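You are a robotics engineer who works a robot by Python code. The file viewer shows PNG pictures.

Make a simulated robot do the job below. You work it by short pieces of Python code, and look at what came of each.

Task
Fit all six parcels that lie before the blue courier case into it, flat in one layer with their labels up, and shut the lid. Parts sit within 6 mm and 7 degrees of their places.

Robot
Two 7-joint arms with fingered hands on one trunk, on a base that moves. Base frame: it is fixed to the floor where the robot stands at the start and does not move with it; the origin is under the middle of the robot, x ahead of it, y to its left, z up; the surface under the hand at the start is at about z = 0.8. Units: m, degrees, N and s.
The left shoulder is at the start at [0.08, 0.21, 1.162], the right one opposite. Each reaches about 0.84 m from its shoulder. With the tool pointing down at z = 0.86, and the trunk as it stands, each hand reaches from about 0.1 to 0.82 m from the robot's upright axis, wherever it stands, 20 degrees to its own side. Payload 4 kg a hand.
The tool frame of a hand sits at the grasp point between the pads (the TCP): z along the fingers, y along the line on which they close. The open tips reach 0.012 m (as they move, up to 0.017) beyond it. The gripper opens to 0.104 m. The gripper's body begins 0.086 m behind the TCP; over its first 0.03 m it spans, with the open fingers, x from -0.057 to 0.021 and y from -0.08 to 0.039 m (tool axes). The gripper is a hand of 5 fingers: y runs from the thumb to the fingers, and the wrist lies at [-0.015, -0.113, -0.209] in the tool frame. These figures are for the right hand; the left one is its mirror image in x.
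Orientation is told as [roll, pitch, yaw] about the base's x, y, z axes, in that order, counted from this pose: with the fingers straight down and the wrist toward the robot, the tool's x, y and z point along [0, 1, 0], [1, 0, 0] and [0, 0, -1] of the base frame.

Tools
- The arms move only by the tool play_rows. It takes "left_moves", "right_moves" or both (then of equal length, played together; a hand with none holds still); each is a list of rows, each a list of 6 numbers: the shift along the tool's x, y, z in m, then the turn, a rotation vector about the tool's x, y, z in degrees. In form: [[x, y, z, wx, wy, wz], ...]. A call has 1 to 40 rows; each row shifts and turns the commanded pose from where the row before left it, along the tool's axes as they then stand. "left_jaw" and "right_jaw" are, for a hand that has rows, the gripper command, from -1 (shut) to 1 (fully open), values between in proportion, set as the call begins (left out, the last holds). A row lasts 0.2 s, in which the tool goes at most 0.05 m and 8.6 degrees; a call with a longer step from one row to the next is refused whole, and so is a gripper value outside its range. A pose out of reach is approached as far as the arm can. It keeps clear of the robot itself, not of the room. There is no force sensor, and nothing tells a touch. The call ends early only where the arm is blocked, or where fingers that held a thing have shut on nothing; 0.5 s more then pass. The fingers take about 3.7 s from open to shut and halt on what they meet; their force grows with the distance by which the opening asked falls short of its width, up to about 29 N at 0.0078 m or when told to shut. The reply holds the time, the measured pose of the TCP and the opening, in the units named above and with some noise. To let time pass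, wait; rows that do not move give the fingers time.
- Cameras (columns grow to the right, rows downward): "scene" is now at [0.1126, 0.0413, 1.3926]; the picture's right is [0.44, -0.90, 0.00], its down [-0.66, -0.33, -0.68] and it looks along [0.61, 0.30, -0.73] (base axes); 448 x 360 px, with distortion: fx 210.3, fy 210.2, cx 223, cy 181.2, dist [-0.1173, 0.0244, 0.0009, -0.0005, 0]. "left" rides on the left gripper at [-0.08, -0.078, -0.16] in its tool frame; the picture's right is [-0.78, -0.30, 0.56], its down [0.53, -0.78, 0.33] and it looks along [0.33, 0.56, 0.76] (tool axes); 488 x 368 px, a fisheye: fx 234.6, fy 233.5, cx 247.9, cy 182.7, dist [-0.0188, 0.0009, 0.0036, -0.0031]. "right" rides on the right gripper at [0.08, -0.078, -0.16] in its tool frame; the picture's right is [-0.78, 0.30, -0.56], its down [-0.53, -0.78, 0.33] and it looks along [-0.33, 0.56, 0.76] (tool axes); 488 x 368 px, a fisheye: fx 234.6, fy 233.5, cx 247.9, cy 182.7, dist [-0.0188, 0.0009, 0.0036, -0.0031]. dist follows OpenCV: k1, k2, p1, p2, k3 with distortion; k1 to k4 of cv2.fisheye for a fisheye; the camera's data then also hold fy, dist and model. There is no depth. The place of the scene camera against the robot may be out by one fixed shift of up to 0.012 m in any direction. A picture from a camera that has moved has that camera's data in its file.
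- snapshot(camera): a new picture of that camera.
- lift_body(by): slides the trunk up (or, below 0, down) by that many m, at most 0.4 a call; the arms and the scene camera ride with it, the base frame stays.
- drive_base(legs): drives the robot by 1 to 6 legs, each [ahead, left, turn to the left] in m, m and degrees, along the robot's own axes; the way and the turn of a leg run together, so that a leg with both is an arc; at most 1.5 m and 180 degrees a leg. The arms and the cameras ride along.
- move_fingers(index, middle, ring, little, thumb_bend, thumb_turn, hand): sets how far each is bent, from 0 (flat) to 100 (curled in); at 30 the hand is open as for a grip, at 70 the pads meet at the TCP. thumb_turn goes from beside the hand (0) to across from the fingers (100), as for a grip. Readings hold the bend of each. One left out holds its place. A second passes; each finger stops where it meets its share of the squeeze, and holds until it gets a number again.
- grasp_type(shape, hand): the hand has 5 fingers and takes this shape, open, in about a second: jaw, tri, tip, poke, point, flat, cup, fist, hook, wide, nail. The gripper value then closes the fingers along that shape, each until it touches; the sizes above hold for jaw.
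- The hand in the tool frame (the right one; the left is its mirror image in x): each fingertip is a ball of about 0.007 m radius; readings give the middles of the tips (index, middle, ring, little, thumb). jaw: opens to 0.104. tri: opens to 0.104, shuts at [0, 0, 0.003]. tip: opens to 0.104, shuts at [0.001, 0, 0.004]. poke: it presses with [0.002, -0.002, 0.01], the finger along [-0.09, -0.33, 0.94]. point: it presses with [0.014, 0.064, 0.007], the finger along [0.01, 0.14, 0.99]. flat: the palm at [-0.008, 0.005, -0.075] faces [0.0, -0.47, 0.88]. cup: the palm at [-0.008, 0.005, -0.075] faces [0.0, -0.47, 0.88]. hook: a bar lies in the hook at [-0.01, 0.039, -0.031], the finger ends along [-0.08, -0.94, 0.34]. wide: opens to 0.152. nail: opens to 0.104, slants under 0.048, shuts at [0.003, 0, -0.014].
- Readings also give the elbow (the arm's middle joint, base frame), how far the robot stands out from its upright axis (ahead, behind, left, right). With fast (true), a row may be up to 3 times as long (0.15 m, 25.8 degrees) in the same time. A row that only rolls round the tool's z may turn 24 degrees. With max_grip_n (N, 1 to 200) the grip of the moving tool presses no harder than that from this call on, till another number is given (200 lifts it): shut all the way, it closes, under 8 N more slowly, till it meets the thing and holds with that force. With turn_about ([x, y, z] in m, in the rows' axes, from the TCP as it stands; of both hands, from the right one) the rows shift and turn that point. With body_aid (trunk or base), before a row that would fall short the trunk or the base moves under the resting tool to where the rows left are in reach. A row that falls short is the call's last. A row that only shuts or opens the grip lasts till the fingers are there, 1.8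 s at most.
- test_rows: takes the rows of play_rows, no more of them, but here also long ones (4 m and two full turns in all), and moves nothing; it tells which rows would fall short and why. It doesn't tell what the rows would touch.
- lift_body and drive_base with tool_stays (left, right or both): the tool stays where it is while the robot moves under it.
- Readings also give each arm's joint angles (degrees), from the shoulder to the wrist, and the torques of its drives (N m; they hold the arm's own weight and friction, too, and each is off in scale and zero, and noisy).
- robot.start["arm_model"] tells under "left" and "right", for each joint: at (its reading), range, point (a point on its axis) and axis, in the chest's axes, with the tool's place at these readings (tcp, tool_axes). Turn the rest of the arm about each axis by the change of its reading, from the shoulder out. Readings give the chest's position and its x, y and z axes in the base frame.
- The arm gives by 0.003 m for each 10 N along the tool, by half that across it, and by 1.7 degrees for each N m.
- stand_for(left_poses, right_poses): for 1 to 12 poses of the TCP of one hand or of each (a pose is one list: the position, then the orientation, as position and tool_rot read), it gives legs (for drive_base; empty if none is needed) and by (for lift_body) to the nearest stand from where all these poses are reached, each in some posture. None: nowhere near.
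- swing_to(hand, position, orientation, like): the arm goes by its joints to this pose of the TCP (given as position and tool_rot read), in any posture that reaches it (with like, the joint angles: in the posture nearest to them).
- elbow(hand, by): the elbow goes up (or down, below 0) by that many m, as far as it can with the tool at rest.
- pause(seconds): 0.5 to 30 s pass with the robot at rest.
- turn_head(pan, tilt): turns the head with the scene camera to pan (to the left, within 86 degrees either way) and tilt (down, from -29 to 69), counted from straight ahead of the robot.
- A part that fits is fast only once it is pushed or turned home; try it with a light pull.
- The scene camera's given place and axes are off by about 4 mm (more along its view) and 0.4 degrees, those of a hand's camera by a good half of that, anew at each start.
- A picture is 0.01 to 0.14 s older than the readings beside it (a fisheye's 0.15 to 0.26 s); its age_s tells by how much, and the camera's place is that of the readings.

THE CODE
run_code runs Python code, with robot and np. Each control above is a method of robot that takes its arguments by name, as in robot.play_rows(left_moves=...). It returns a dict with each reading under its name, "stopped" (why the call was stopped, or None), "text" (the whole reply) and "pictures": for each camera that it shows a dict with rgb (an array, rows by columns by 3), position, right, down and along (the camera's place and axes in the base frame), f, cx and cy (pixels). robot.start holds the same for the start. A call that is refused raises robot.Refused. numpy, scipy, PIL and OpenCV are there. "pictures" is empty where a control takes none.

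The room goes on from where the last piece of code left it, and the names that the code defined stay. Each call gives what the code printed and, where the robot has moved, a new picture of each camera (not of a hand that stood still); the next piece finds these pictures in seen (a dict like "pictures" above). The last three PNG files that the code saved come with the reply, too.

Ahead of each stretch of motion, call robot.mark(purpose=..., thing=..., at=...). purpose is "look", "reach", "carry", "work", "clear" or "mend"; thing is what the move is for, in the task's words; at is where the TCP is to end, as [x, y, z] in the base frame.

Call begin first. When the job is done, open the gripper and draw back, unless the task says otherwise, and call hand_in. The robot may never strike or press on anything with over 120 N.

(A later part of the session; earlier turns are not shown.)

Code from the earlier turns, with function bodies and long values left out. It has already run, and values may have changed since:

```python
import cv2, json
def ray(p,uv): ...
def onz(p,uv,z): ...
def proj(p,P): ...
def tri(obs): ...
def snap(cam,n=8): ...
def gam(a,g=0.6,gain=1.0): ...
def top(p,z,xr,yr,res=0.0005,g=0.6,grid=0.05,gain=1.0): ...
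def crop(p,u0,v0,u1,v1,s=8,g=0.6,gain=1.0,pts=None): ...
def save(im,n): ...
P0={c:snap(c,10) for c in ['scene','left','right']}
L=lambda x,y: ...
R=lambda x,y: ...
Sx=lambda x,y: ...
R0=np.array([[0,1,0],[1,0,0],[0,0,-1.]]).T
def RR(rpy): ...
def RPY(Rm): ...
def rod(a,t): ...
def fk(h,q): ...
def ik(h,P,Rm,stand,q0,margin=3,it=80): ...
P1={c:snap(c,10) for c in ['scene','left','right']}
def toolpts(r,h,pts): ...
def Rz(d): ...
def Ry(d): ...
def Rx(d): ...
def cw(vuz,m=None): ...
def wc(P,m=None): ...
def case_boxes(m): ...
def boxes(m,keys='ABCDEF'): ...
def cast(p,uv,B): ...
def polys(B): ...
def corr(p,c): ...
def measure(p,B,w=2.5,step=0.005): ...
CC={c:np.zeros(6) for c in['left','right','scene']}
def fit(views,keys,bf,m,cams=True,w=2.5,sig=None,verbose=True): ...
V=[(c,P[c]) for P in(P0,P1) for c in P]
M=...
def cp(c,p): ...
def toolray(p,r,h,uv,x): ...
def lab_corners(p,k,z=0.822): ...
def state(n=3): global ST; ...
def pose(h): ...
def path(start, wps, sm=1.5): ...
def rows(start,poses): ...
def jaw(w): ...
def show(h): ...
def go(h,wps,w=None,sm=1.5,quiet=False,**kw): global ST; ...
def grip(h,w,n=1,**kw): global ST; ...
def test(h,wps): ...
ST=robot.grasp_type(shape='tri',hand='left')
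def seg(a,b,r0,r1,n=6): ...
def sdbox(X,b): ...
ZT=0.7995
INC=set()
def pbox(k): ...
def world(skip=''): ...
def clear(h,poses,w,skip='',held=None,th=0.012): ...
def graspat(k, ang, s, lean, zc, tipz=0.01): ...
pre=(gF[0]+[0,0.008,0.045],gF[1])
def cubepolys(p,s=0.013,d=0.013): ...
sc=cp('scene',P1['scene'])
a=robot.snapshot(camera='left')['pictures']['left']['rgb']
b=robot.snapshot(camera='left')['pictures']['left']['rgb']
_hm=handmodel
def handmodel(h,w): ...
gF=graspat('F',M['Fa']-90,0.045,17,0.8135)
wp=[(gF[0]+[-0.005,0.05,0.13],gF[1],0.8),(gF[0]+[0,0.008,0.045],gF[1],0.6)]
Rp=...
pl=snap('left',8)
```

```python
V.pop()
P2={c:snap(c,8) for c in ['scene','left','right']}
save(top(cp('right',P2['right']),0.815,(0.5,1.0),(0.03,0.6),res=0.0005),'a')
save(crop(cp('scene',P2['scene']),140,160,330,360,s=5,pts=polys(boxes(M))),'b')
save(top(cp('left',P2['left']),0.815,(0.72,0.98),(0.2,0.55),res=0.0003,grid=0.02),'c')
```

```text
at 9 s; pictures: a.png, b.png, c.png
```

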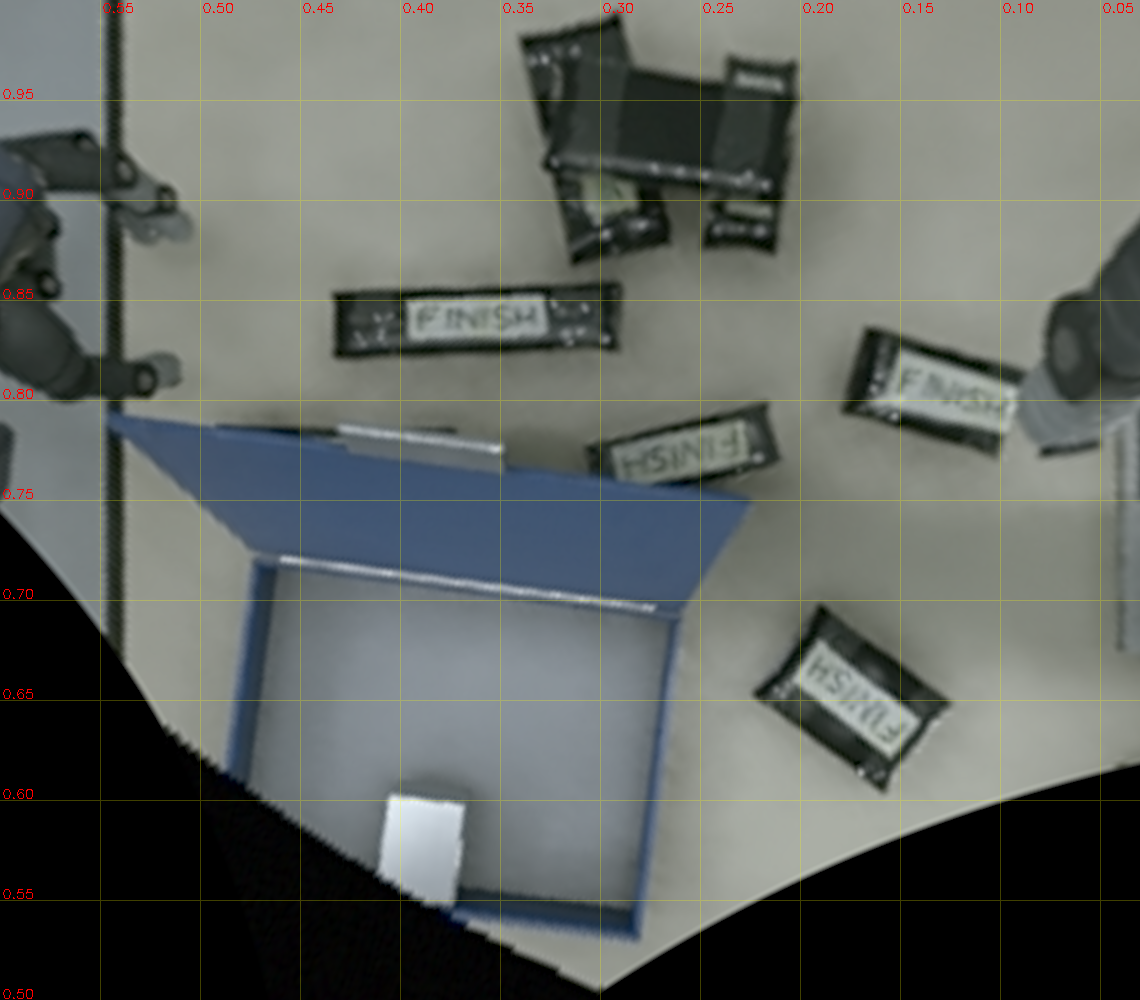

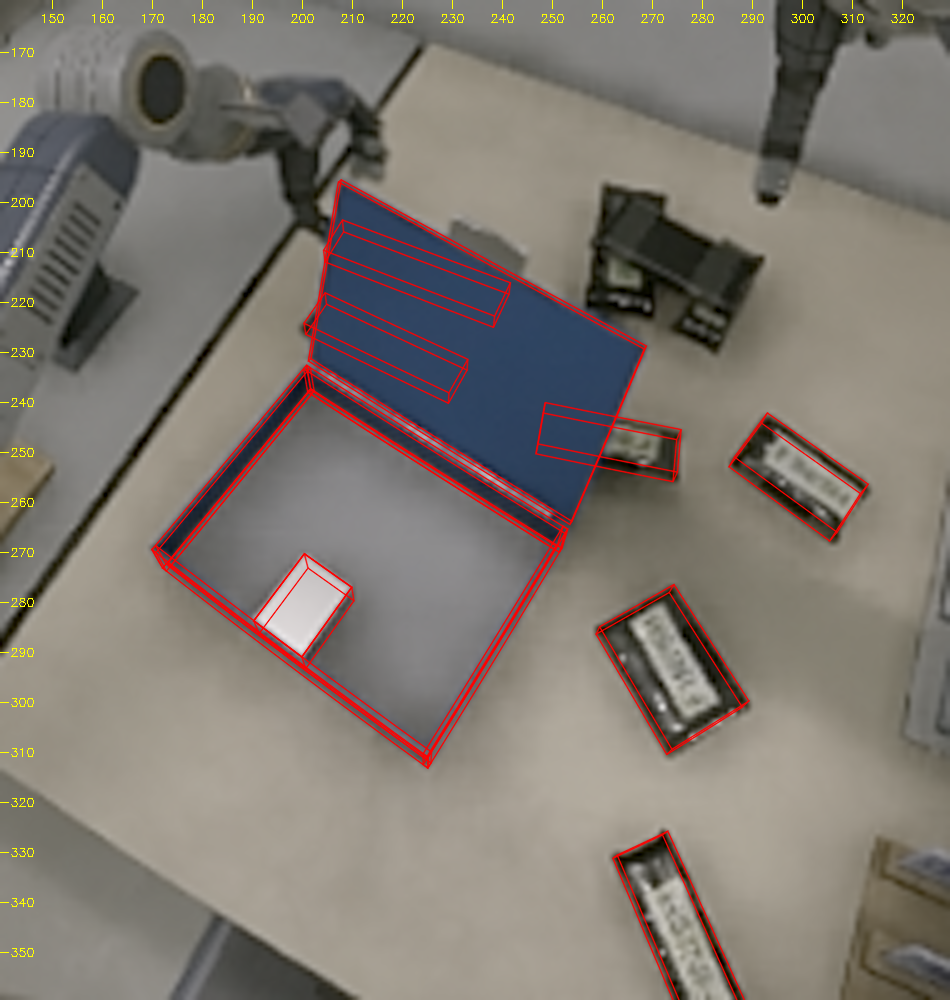

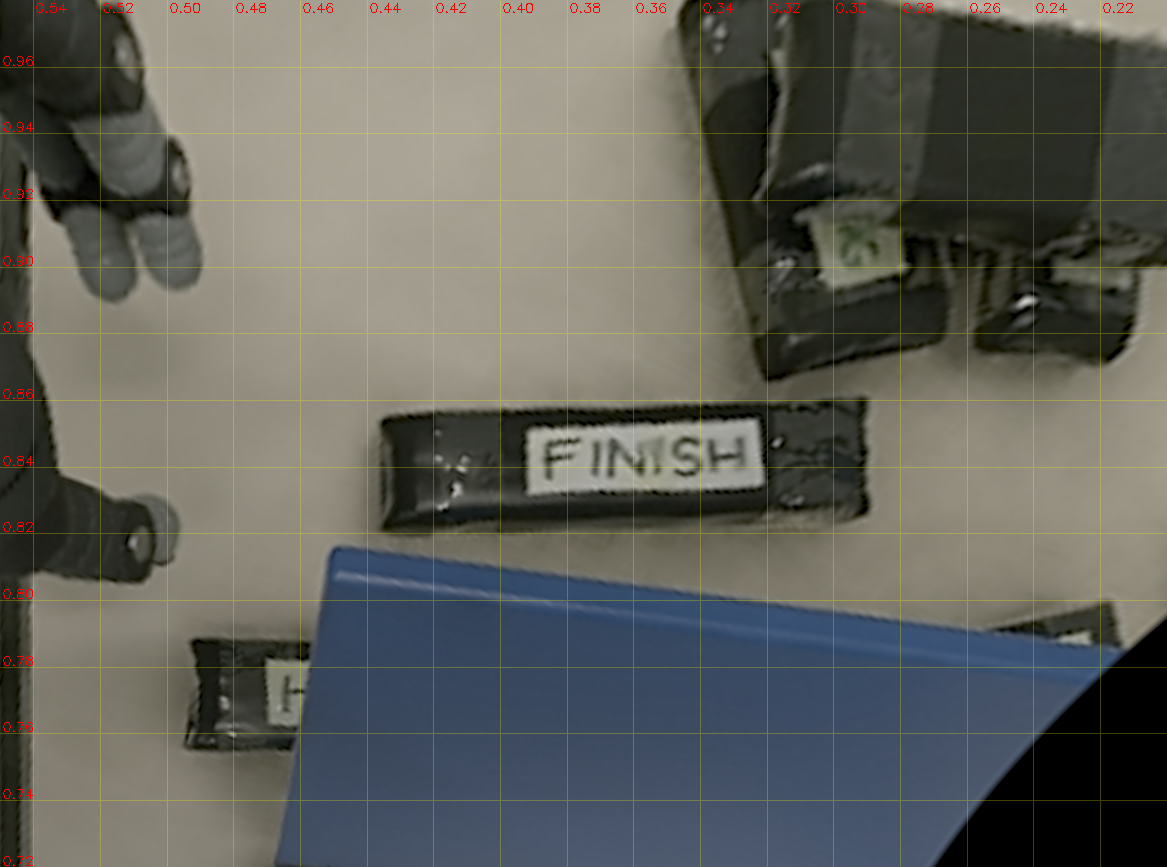

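```python
for n,uv,x in [('tip',(249.5,192.5),-0.0085),('DIP',(244.5,175),-0.017),('PIP',(227,160),-0.019),('thtip',(264,260),0),('thIP',(262,265),-0.008),('th2',(228,268),0.0),('th3',(205,250),0.0)]:
    print(n,toolray(P2['left'],ST,'left',uv,x))
M['Fy']=0.3635
V2=[(c,P2[c]) for c in P2]
for w in(3.5,2.5): M=fit(V2,['Fx','Fy','Fa','FL','FW'],lambda m,p:boxes(m),M,w=w,cams=False)
print([M['F'+k] for k in 'xyaLW'])
def handmodel(h,w):
    d=_hm('right',w);yt=w/2+0.007;f=(0.059-yt)/0.0285
    dip=np.array([.009,yt-.004+.0085*f,-.0136]);pip=np.array([.01,.042-.006*f,-.0405]);mcp=np.array([.011,.018,-.088])
    d['tips']=np.array([[.0085,yt,.004,.007],[-.0087,yt,.0043,.007],[0,-yt,.003,.0075]])
    fi=np.r_[seg(dip,pip,.0085,.01,5),seg(pip,mcp,.01,.012,5)];f2=fi.copy();f2[:,0]=-.009
    d['fingers']=np.r_[fi,f2]
    ip=np.array([0,-(yt-.008+.013*f),-.0145]);t2=np.array([0,-.039,-.04])
    d['thumb']=np.r_[seg(ip,t2,.009,.012,5),seg(t2,[0,-.02,-.08],.012,.018,5)]
    d['cam'][0]=[.085,-.087,-.172,.0175]
    if h=='left':
        for k in d:d[k][:,0]*=-1
    return d
def drawhand(p,h,box,s):
    im=crop(p,*box,s=s);P,Rm=pose(h)
    for n,sp in handmodel(h,ST[h+'_grip_width']).items():
        X=P+sp[:,:3]@Rm.T
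        for x,rr in zip(X,sp[:,3]):
            d=x-p['position'];d/=np.linalg.norm(d);e1=np.cross(d,[1,0,0]);e1/=np.linalg.norm(e1);e2=np.cross(d,e1);a=np.linspace(0,6.29,30)
            q=(proj(p,x+rr*(np.outer(np.cos(a),e1)+np.outer(np.sin(a),e2)))-box[:2]+.5)*s
            cv2.polylines(im,[q.astype(np.int32)],True,(255,0,0),1)
    return im
save(np.hstack([drawhand(cp('scene',P2['scene']),'left',(135,150,230,220),8),crop(P2['scene'],135,150,230,220,s=8)]),'a')
save(np.hstack([drawhand(cp('right',P2['right']),'left',(0,60,90,190),7),crop(P2['right'],0,60,90,190,s=7)]),'b')
def graspat(k,ang,s,lean,zc,pitch=0,dyaw=0):
    Rm=Rz(ang+dyaw)@Ry(pitch)@Rx(-lean)@R0;c=np.array([M[k+'x'],M[k+'y'],zc])+Rz(ang)@[0,s,0]
    return c-Rm@[0,0,.0037],Rm
for s in(0.046,0.053):
  for lean in(25,30,35,40,45,50):
    for pt in(0,8):
        o=clear('left',[graspat('F',M['Fa']-90,s,lean,0.8125,pt)],0.046,'F',th=0.025);print(s,lean,pt,{k:v for k,v in o.items() if 'lid' in k or 'tab' in k})
```

```text
tip [-0.0085  0.0269  0.    ]
DIP [-0.017   0.0335 -0.0158]
PIP [-0.019   0.0353 -0.0406]
thtip [ 0.     -0.0332 -0.0005]
thIP [-0.008  -0.0419 -0.0216]
th2 [ 0.     -0.042  -0.0484]
th3 [ 0.     -0.0321 -0.0648]
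[286, 127, 342] 513.6
[398, 101, 381] 417.0
[np.float64(0.8411420223005244), np.float64(0.3625452027870318), np.float64(91.90039370013392), np.float64(0.14401127790535956), np.float64(0.032317814852165075)]
0.046 25 0 {'tips-table': 1.8, 'fingers-table': 16.4, 'thumb-table': 20.5, 'curled-table': 19.9, 'palm-lid': 3.8, 'wrist-lid': -14.6, 'cam-lid': -4.6, 'cam-tab': 8.7}
0.046 25 8 {'tips-table': -2.4, 'fingers-table': 11.4, 'curled-table': 20.3, 'palm-lid': 17.6, 'wrist-lid': -6.2, 'cam-lid': 2.8, 'cam-tab': 7.4}
0.046 30 0 {'tips-table': 1.1, 'fingers-table': 15.0, 'thumb-table': 19.8, 'curled-table': 15.8, 'palm-lid': 7.5, 'wrist-lid': -3.9, 'cam-lid': -3.3, 'cam-tab': 22.7}
0.046 30 8 {'tips-table': -3.0, 'fingers-table': 10.1, 'thumb-table': 24.5, 'curled-table': 16.4, 'palm-lid': 20.1, 'wrist-lid': 3.3, 'cam-lid': 5.6, 'cam-tab': 21.9}
0.046 35 0 {'tips-table': 0.5, 'fingers-table': 13.5, 'thumb-table': 18.9, 'curled-table': 11.1, 'palm-lid': 13.4, 'wrist-lid': 6.2, 'cam-lid': 1.7}
0.046 35 8 {'tips-table': -3.6, 'fingers-table': 8.6, 'thumb-table': 23.7, 'curled-table': 11.7, 'palm-lid': 24.3, 'wrist-lid': 12.2, 'cam-lid': 3.9}
0.046 40 0 {'tips-table': -0.1, 'fingers-table': 12.0, 'thumb-table': 17.9, 'curled-table': 6.4, 'palm-lid': 20.3, 'wrist-lid': 15.7, 'cam-lid': 7.0}
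0.046 40 8 {'tips-table': -4.2, 'fingers-table': 7.1, 'thumb-table': 22.7, 'curled-table': 7.1, 'wrist-lid': 20.8, 'cam-lid': 3.0}
0.046 45 0 {'tips-table': -0.6, 'fingers-table': 10.4, 'thumb-table': 16.9, 'curled-table': 1.7, 'wrist-lid': 24.4, 'cam-lid': 12.5}
0.046 45 8 {'tips-table': -4.7, 'fingers-table': 5.5, 'thumb-table': 21.6, 'curled-table': 1.7, 'cam-lid': 7.6}
0.046 50 0 {'tips-table': -1.1, 'fingers-table': 8.7, 'thumb-table': 15.7, 'curled-table': -3.1, 'cam-lid': 18.8}
0.046 50 8 {'tips-table': -5.2, 'fingers-table': 3.9, 'thumb-table': 20.5, 'curled-table': -3.8, 'palm-table': 24.1, 'cam-lid': 13.0}
0.053 25 0 {'tips-table': 1.8, 'fingers-table': 16.4, 'thumb-table': 20.5, 'curled-table': 19.9, 'palm-lid': 5.0, 'wrist-lid': -8.0, 'cam-lid': -3.5, 'cam-tab': 14.2}
0.053 25 8 {'tips-table': -2.4, 'fingers-table': 11.4, 'curled-table': 20.3, 'palm-lid': 18.6, 'wrist-lid': -0.3, 'cam-lid': 5.2, 'cam-tab': 13.2}
0.053 30 0 {'tips-table': 1.1, 'fingers-table': 15.0, 'thumb-table': 19.8, 'curled-table': 15.8, 'palm-lid': 10.7, 'wrist-lid': 2.8, 'cam-lid': -0.4}
0.053 30 8 {'tips-table': -3.0, 'fingers-table': 10.1, 'thumb-table': 24.5, 'curled-table': 16.4, 'palm-lid': 22.5, 'wrist-lid': 9.0, 'cam-lid': 5.7}
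0.053 35 0 {'tips-table': 0.5, 'fingers-table': 13.5, 'thumb-table': 18.9, 'curled-table': 11.1, 'palm-lid': 17.8, 'wrist-lid': 13.0, 'cam-lid': 5.3}
0.053 35 8 {'tips-table': -3.6, 'fingers-table': 8.6, 'thumb-table': 23.7, 'curled-table': 11.7, 'wrist-lid': 18.3, 'cam-lid': 3.6}
0.053 40 0 {'tips-table': -0.1, 'fingers-table': 12.0, 'thumb-table': 17.9, 'curled-table': 6.4, 'wrist-lid': 22.4, 'cam-lid': 10.8}
0.053 40 8 {'tips-table': -4.2, 'fingers-table': 7.1, 'thumb-table': 22.7, 'curled-table': 7.1, 'cam-lid': 7.8}
0.053 45 0 {'tips-table': -0.6, 'fingers-table': 10.4, 'thumb-table': 16.9, 'curled-table': 1.7, 'cam-lid': 15.4}
0.053 45 8 {'tips-table': -4.7, 'fingers-table': 5.5, 'thumb-table': 21.6, 'curled-table': 1.7, 'cam-lid': 11.0}
0.053 50 0 {'tips-table': -1.1, 'fingers-table': 8.7, 'thumb-table': 15.7, 'curled-table': -3.1, 'cam-lid': 24.0}
0.053 50 8 {'tips-table': -5.2, 'fingers-table': 3.9, 'thumb-table': 20.5, 'curled-table': -3.8, 'palm-table': 24.1, 'cam-lid': 19.0}
at 9 s; pictures: a.png, b.png
```

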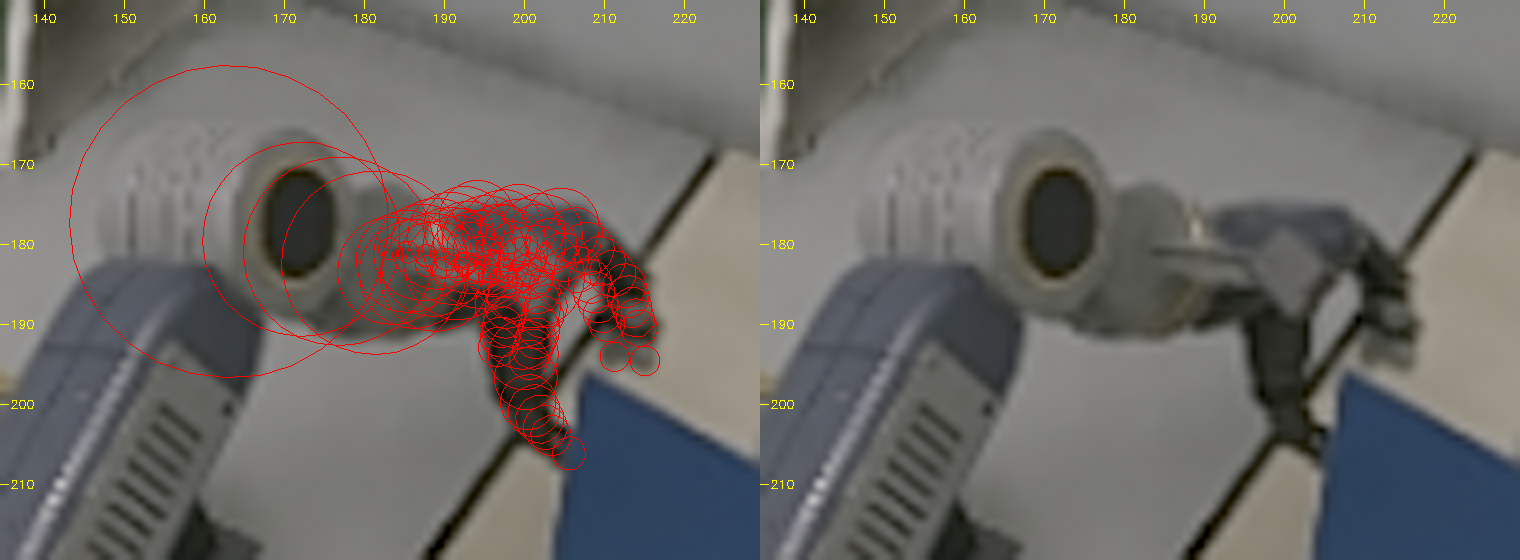

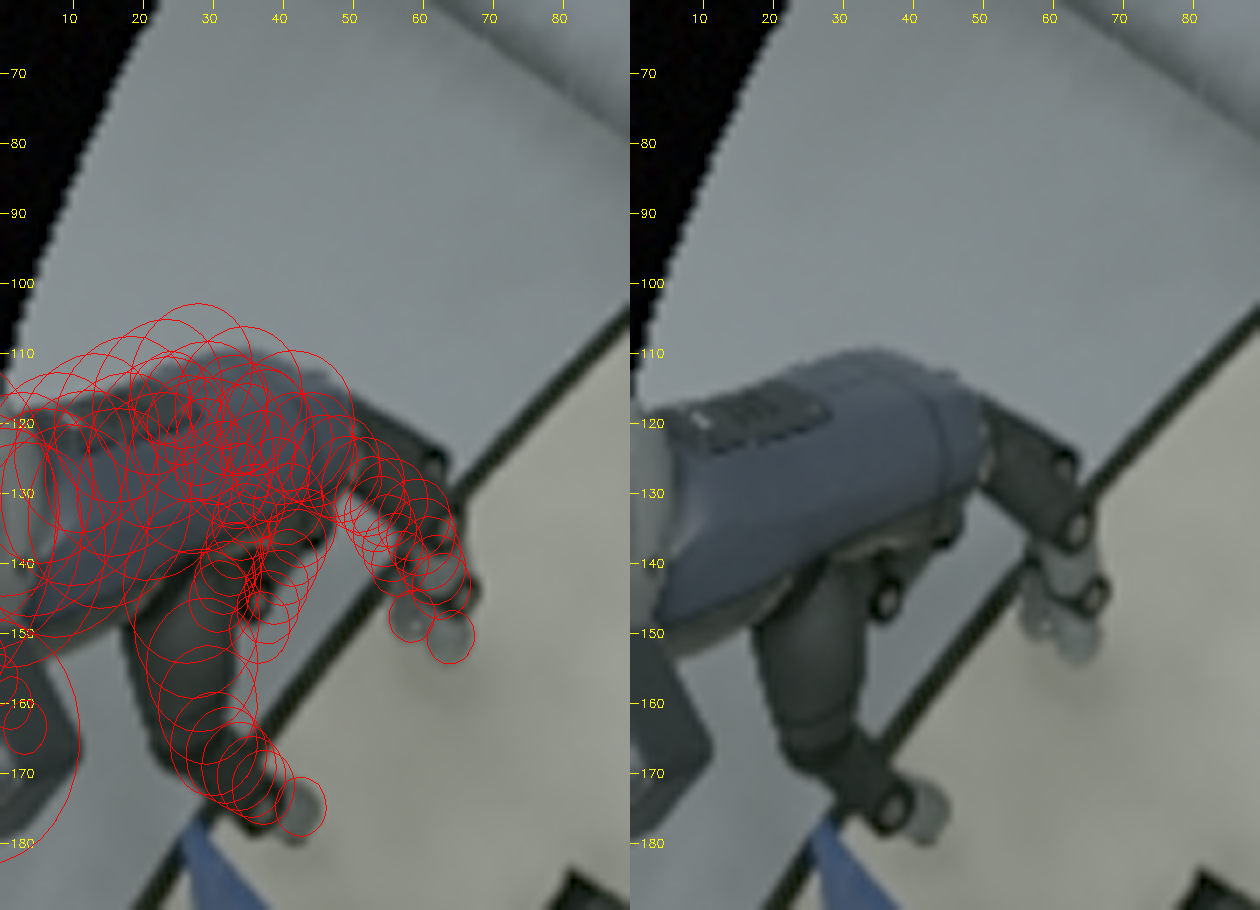

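```python
tp=toolpts(ST,'left',np.array(ST['left_fingertips'])[[0,1,4]])
print(proj(cp('left',P2['left']),tp)-[[248.7,191.8],[234.2,200.5],[263.7,260.7]], proj(P2['left'],tp)-[[248.7,191.8],[234.2,200.5],[263.7,260.7]])
for c,p in V: p['keys']='ABCDEG'
for k,v in zip('xyaLW',[0.8419,0.4416,92.15,0.1423,0.0319]): M['G'+k]=v
for c,p in V2: p['keys']='ABCDEF'
V=V+V2
bf=lambda m,p:boxes(m,p['keys'])
ks=[k for k in M if k!='ph']
for w in(3,2.5,2): M=fit(V,ks,bf,M,w=w)
print({k:round(float(v),4) for k,v in M.items()},CC,P2['left']['own'])
print(proj(corr(P2['left'],CC['left']),tp)-[[248.7,191.8],[234.2,200.5],[263.7,260.7]])
def labz(k,va,vb):
    out=[]
    for z in np.arange(0.812,0.836,0.0005):
        a=lab_corners(cp(*va),k,z);b=lab_corners(cp(*vb),k,z);h,w=a.shape;sl=(slice(h//2-32,h//2+32),slice(max(0,w//2-100),w//2+100))
        out.append((round(float(np.corrcoef(a[sl].ravel(),b[sl].ravel())[0,1]),3),round(float(z),4)))
    return max(out)
print(labz('F',('left',P2['left']),('right',P2['right'])))
_hm2=handmodel
def handmodel(h,w):
    d=_hm2(h,w);yt=w/2+0.007;f=min(1.15,(0.059-yt)/0.0285)
    ip=np.array([0,-(yt-.008+.017*f),-.018]);t2=np.array([0,-.041,-.046])
    d['thumb']=np.r_[seg(ip,t2,.009,.012,5),seg(t2,[0,-.022,-.08],.012,.018,5)];return d
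for lean in(30,34,38):
    for dy in(0,-8,-15):
        print(lean,dy,clear('left',[graspat('F',M['Fa']-90,0.051,lean,0.8135,0,dy)],0.046,'F',th=0.022))
```

```text
[[ 2.5706 -1.2636]
 [ 1.3146 -0.8415]
 [ 1.2953 -3.0459]] [[ 3.0682 -1.2911]
 [ 1.8636 -0.8913]
 [ 1.8261 -3.4328]]
[423, 517, 339, 370, 274, 351, 368, 116, 391] 628.2
[439, 521, 352, 410, 298, 417, 409, 141, 413] 660.1
[437, 528, 371, 411, 299, 437, 406, 147, 439] 591.1
{'x0': 0.5442, 'y0': 0.2854, 'th': -7.5506, 'H': 0.1505, 'W': 0.2003, 't': 0.0033, 'zt': 0.8334, 'zf': 0.8059, 'z0': 0.7987, 'bu0': 0.0879, 'bu1': 0.1243, 'bv': 0.0494, 'bz': 0.8329, 'la': 18.4396, 'll': 0.1567, 'lo': 0.0039, 'Ax': 0.5192, 'Ay': 0.1198, 'Aa': 47.1413, 'AL': 0.1046, 'AW': 0.0313, 'Bx': 0.6528, 'By': 0.1744, 'Ba': 53.2591, 'BL': 0.0777, 'BW': 0.0556, 'Cx': 0.807, 'Cy': 0.1342, 'Ca': 73.9175, 'CL': 0.0798, 'CW': 0.0431, 'Dx': 0.7748, 'Dy': 0.2599, 'Da': 103.4102, 'DL': 0.0941, 'DW': 0.0313, 'Ex': 0.7717, 'Ey': 0.4318, 'Ea': 88.1675, 'EL': 0.1188, 'EW': 0.0318, 'Fx': 0.8421, 'Fy': 0.3628, 'Fa': 91.8568, 'FL': 0.1431, 'FW': 0.0321, 'ph': 0.022, 'Gx': 0.8404, 'Gy': 0.4409, 'Ga': 92.0987, 'GL': 0.1419, 'GW': 0.0318} {'left': array([ 0.0008, -0.0002,  0.0009,  0.0227, -0.0014, -0.0106]), 'right': array([ 0.0009, -0.0004, -0.0006, -0.1691, -0.1798, -0.011 ]), 'scene': array([ 0.0024,  0.0053, -0.0005, -0.4656, -0.15  ,  0.0531])} [-0.0002 -0.0003  0.0001  0.0854 -0.0573 -0.0471]
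[[ 2.1203 -0.944 ]
 [ 0.8827 -0.5215]
 [ 0.8052 -2.7267]]
(0.906, 0.825)
30 0 {'tips-table': 2.1, 'tips-E': 16.0, 'fingers-table': 16.0, 'thumb-E': 7.7, 'curled-table': 16.8, 'palm-lid': 12.0, 'wrist-lid': 2.5, 'cam-lid': -2.6}
30 -8 {'tips-table': 2.1, 'tips-E': 16.0, 'fingers-table': 16.0, 'thumb-E': 9.0, 'curled-table': 16.8, 'wrist-lid': 14.9, 'cam-lid': -1.4}
30 -15 {'tips-table': 2.1, 'tips-E': 16.6, 'fingers-table': 16.0, 'thumb-E': 10.6, 'curled-table': 16.8, 'cam-lid': -1.6}
34 0 {'tips-table': 1.6, 'tips-E': 16.0, 'fingers-table': 14.8, 'thumb-E': 7.2, 'curled-table': 13.1, 'palm-lid': 17.3, 'wrist-lid': 10.6, 'cam-lid': 1.5}
34 -8 {'tips-table': 1.6, 'tips-E': 16.0, 'fingers-table': 14.8, 'thumb-E': 8.6, 'curled-table': 13.1, 'cam-lid': 1.5}
34 -15 {'tips-table': 1.6, 'tips-E': 16.6, 'fingers-table': 14.8, 'thumb-E': 10.5, 'curled-table': 13.1, 'cam-lid': 2.5}
38 0 {'tips-table': 1.2, 'tips-E': 16.0, 'fingers-table': 13.6, 'thumb-E': 6.6, 'curled-table': 9.3, 'wrist-lid': 18.4, 'cam-lid': 6.6}
38 -8 {'tips-table': 1.2, 'tips-E': 16.0, 'fingers-table': 13.6, 'thumb-E': 8.3, 'curled-table': 9.3, 'cam-lid': 6.3}
38 -15 {'tips-table': 1.2, 'tips-E': 16.6, 'fingers-table': 13.6, 'thumb-E': 10.3, 'curled-table': 9.3, 'cam-lid': 8.3}
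at 9 s; pictures: none, as the robot has not moved
```

```python
g=graspat('F',M['Fa']-90,0.052,41,0.815,0,-3)
wp=[(g[0]+[-0.001,0.055,0.008],g[1],0.7),(g[0],g[1],0.35)]
c=clear('left',path(pose('left'),wp),0.0475,'',th=0.02);print(c)
if min(v for k,v in c.items() if 'lid' in k)>8:
    robot.mark(purpose="reach",thing="longest parcel, shifted behind the lid",at=[float(x) for x in g[0]])
    go('left',wp);print(g[0],RPY(g[1]))
    pl=snap('left',6);pr=snap('right',6)
    save(crop(cp('left',pl),150,100,420,330,s=4,pts=polys([pbox('F')])),'a')
    save(crop(cp('right',pr),0,80,180,260,s=6),'b')
```

```text
{'tips-table': 2.3, 'tips-E': 12.8, 'tips-F': 6.9, 'fingers-table': 14.2, 'fingers-F': 11.6, 'thumb-E': 7.2, 'thumb-F': 15.4, 'curled-table': 8.0, 'curled-F': 10.7, 'wrist-press': 18.2, 'cam-lid': 11.2}
None t 11.9 left [0.8404 0.4183 0.8176] [-40.9   0.1  -1.1] w 0.0477 bend [52.0, 51.0, 95.0, 96.0, 52.0, 100.0] 
 q [66.1, 20.8, -56.9, 72.3, 67.3, -59.0, -16.9] elbow [0.4335, 0.5079, 0.9767] chest [0.334, 0.2011, 1.2617] 
 tips [[-0.0094, 0.0301, 0.0041], [0.0088, 0.0305, 0.0047], [0.0248, -0.0073, -0.0544], [0.0375, -0.0078, -0.0614], [-0.0004, -0.0308, 0.0028]]
[0.8405 0.4172 0.8178] [-41.       0.      -1.1432]
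at 12 s; pictures: scene, left, a.png, b.png
```

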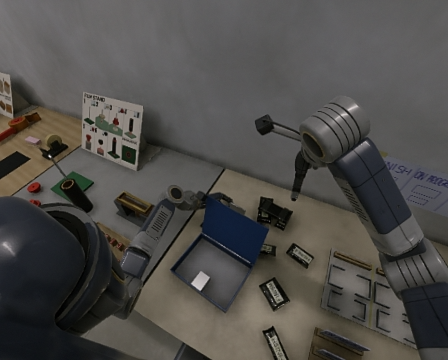

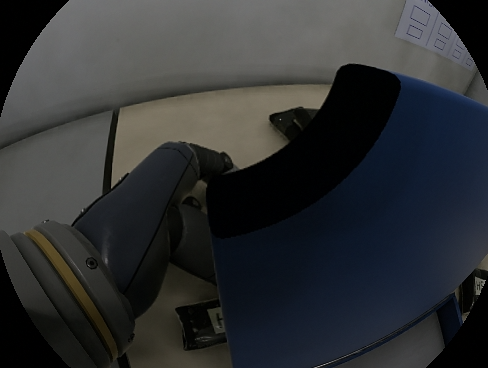

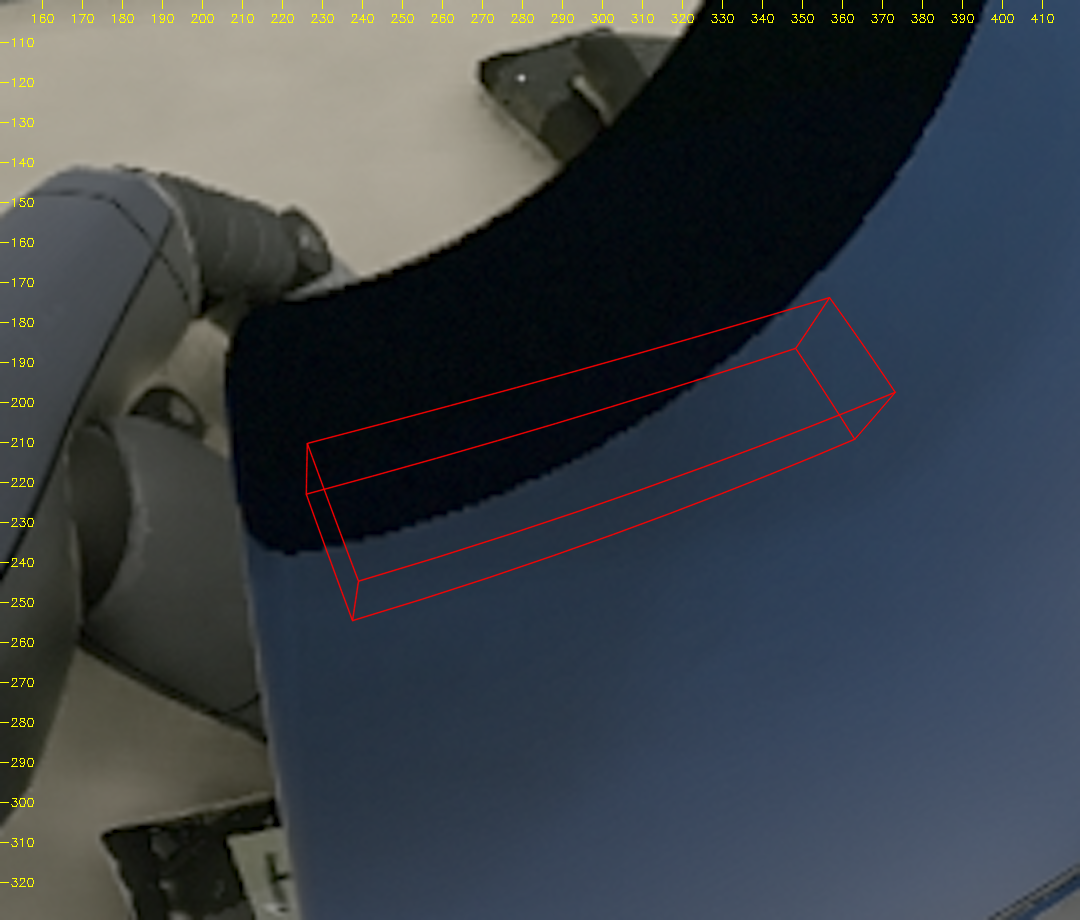

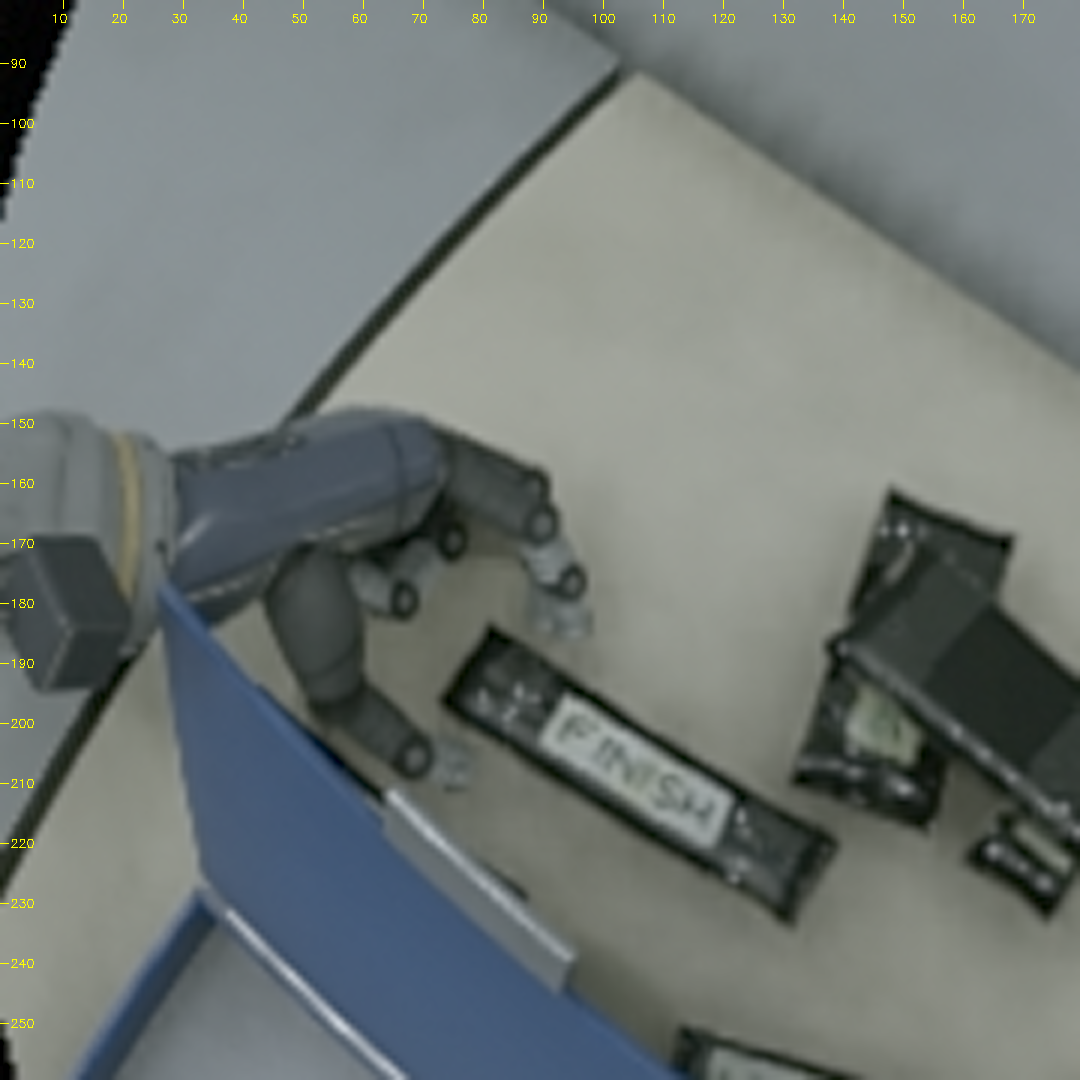

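```python
grip('left',0.0,1,max_grip_n=12)
if 0.024<ST['left_grip_width']<0.036:
    Fc=np.array([M['Fx'],M['Fy'],0]);tgt=np.array([0.844,0.474,0]);Rr=Rz(-12)
    g2=(tgt+Rr@(g[0]-Fc)+[0,0,.001],Rr@g[1])
    wp=[(g[0]+[0,0.04,0.003],g[1],0.4),(g2[0]+[0,-0.01,0.002],g2[1],0.5),(g2[0],g2[1],0.3)]
    print(clear('left',path(pose('left'),wp),0.032,'F',th=0.02))
    robot.mark(purpose="work",thing="longest parcel, pulled out from behind the lid",at=[float(x) for x in g2[0]])
    go('left',wp)
P3={c:snap(c,6) for c in ['left','right']}
save(crop(cp('left',P3['left']),150,100,420,330,s=4),'a')
save(crop(cp('right',P3['right']),0,80,180,260,s=6),'b')
```

```text
None t 13.7 left [0.8399 0.4179 0.8175] [-41.1   0.   -1.1] w 0.0291 bend [59.0, 59.0, 99.0, 100.0, 58.0, 100.0] 
 q [66.1, 20.9, -56.9, 72.2, 67.2, -59.0, -16.9] elbow [0.4335, 0.5079, 0.9767] chest [0.3341, 0.2012, 1.2617] 
 tips [[-0.0077, 0.0208, 0.0036], [0.0075, 0.0211, 0.0036], [0.0253, -0.0077, -0.0617], [0.0355, -0.0084, -0.0672], [-0.0004, -0.0237, 0.0028]]
{'tips-table': 2.5, 'fingers-table': 14.3, 'thumb-E': 11.1, 'curled-table': 8.0, 'wrist-press': 14.6, 'cam-lid': 13.9}
None t 15.8 left [0.854  0.5256 0.819 ] [-40.9   0.2 -13. ] w 0.0286 bend [59.0, 60.0, 100.0, 100.0, 59.0, 100.0] 
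 q [56.2, 42.6, -49.1, 41.2, 87.2, -72.4, -40.9] elbow [0.5023, 0.5798, 1.0313] chest [0.3344, 0.2017, 1.262] 
 tips [[-0.0077, 0.0208, 0.0036], [0.0079, 0.021, 0.0025], [0.0251, -0.0043, -0.0652], [0.037, -0.0053, -0.0703], [-0.0013, -0.0238, 0.0033]]
at 16 s; pictures: scene, left, a.png, b.png
```

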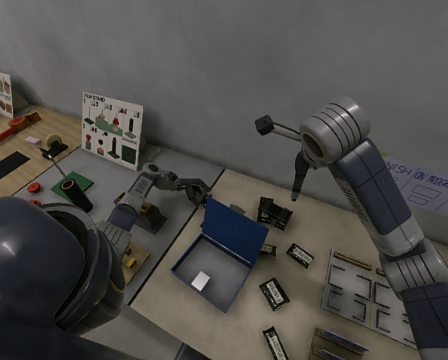

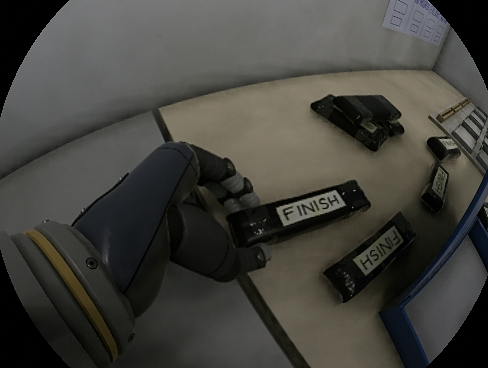

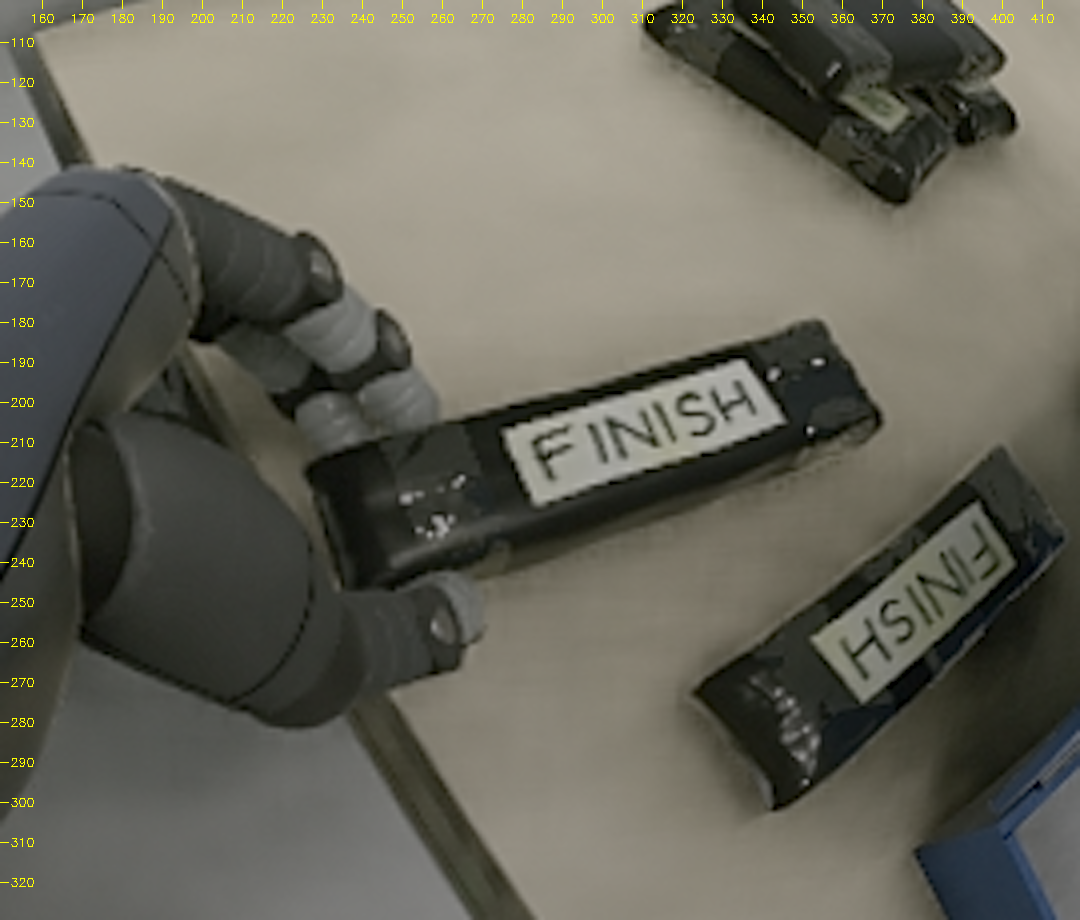

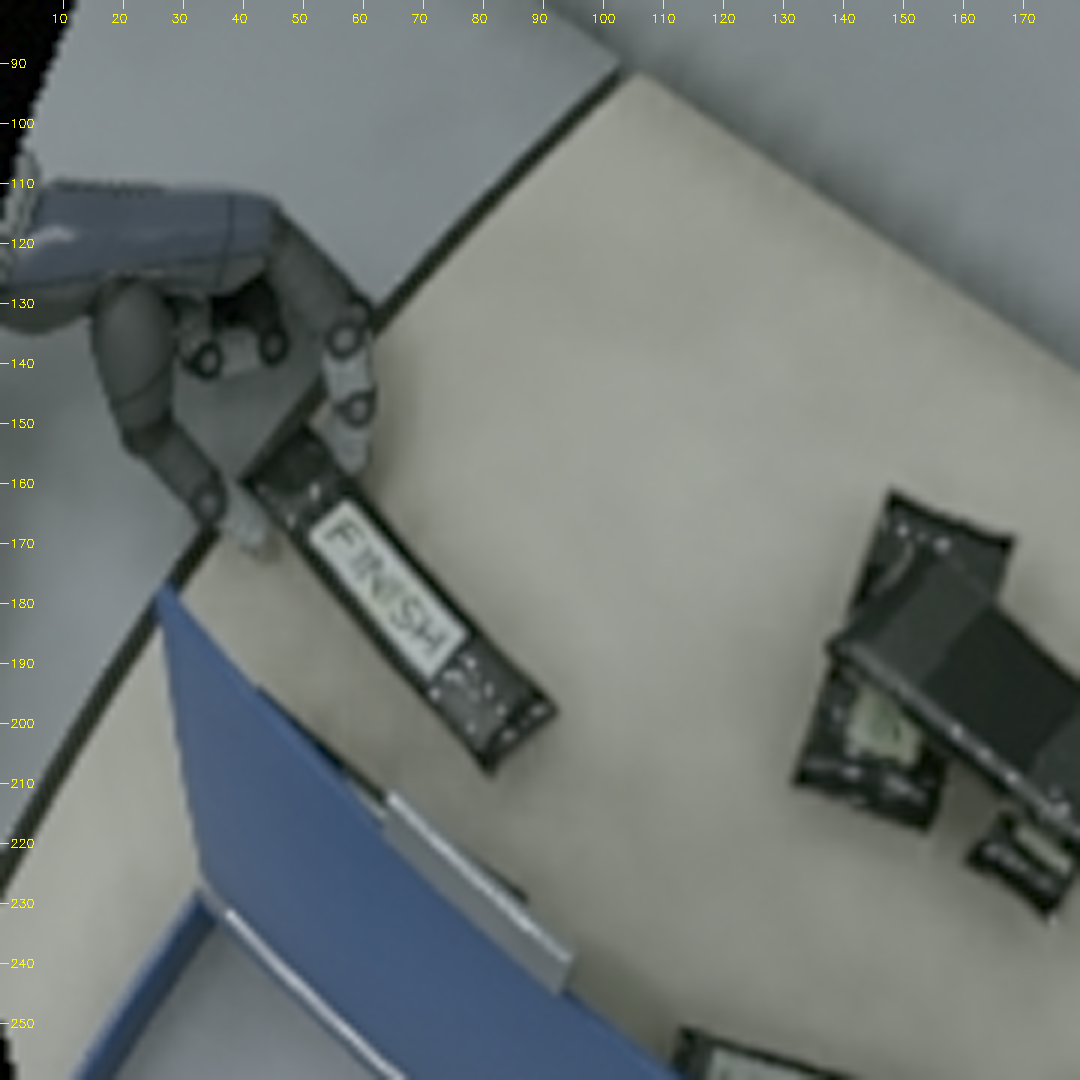

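```python
PHk=dict(A=.0215,B=.0225,C=.025,D=.023,E=.023,F=.025,G=.025)
def boxes(m,keys='ABCDEF',inc=()):
    B=case_boxes(m)
    for k in keys: B.append((np.array([m[k+'x'],m[k+'y'],(m['zf'] if k in inc else ZT)+PHk[k]/2]),Rz(m[k+'a']),np.array([m[k+'L']/2,m[k+'W']/2,PHk[k]/2-.005]),4))
    return B
def pbox(k): return (np.array([M[k+'x'],M[k+'y'],(M['zf'] if k in INC else ZT)+PHk[k]/2]),Rz(M[k+'a']),np.array([M[k+'L']/2,M[k+'W']/2,PHk[k]/2]),4)
for k in 'xyaLW': M['J'+k]=M['F'+k]
PHk['J']=.025
for c,p in V2: p['keys']='ABCDEJ'
M.update(Fx=0.843,Fy=0.474,Fa=77.5)
V3=[(c,P3[c]) for c in P3]
for c,p in V3: p['keys']='ABCDEF'
for w in(6,4,2.5): M=fit(V3,['Fx','Fy','Fa'],bf,M,w=w,cams=False)
V=V+V3
ks=[k for k in M if k!='ph']
for w in(3,2.5,2): M=fit(V,ks,bf,M,w=w)
print({k:round(float(v),4) for k,v in M.items()},CC,P3['left']['own'])
print(labz('F',('left',P3['left']),('right',P3['right'])),labz('D',('left',P3['left']),('right',P0['right'])),labz('D',('right',P3['right']),('right',P0['right'])),labz('E',('left',P3['left']),('left',P2['left'])))
save(crop(cp('left',P3['left']),200,110,488,330,s=4,pts=polys(boxes(M))),'a')
save(np.hstack([top(cp('left',p),0.822,(0.745,0.80),(0.44,0.51),res=0.00015,grid=0.01) for p in (P1['left'],P2['left'],P3['left'])]),'b')
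```

```text
[206, 250] 388.7
[217, 339] 428.0
[187, 391] 349.5
[412, 508, 333, 354, 277, 346, 354, 150, 347, 193, 358] 770.6
[497, 532, 350, 401, 281, 413, 402, 150, 408, 185, 403] 777.8
[490, 541, 365, 408, 285, 441, 404, 151, 434, 195, 427] 699.9
{'x0': 0.5441, 'y0': 0.2846, 'th': -7.5735, 'H': 0.1505, 'W': 0.1999, 't': 0.0033, 'zt': 0.8345, 'zf': 0.8068, 'z0': 0.8029, 'bu0': 0.0877, 'bu1': 0.124, 'bv': 0.0494, 'bz': 0.834, 'la': 18.42, 'll': 0.1564, 'lo': 0.0037, 'Ax': 0.5195, 'Ay': 0.1193, 'Aa': 47.1594, 'AL': 0.1051, 'AW': 0.0323, 'Bx': 0.6526, 'By': 0.1736, 'Ba': 53.2901, 'BL': 0.0781, 'BW': 0.0566, 'Cx': 0.8062, 'Cy': 0.1335, 'Ca': 73.7847, 'CL': 0.0798, 'CW': 0.0434, 'Dx': 0.774, 'Dy': 0.2586, 'Da': 103.6819, 'DL': 0.0937, 'DW': 0.0322, 'Ex': 0.771, 'Ey': 0.4324, 'Ea': 88.8249, 'EL': 0.1164, 'EW': 0.0333, 'Fx': 0.8429, 'Fy': 0.4714, 'Fa': 78.8289, 'FL': 0.1414, 'FW': 0.0325, 'ph': 0.022, 'Gx': 0.8396, 'Gy': 0.4395, 'Ga': 92.1632, 'GL': 0.1417, 'GW': 0.0319, 'Jx': 0.8413, 'Jy': 0.3619, 'Ja': 91.822, 'JL': 0.1427, 'JW': 0.0321} {'left': array([ 0.0019, -0.0009,  0.0001,  0.0318, -0.0366, -0.0469]), 'right': array([ 0.0013, -0.0004, -0.0008, -0.1673, -0.118 , -0.0325]), 'scene': array([ 0.0025,  0.0061, -0.0005, -0.4118, -0.0912,  0.0333])} [ 0.     -0.0003 -0.0002  0.0263 -0.0115 -0.0102]
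(0.875, 0.8255) (0.663, 0.8215) (0.701, 0.8215) (0.47, 0.824)
at 16 s; pictures: a.png, b.png
```

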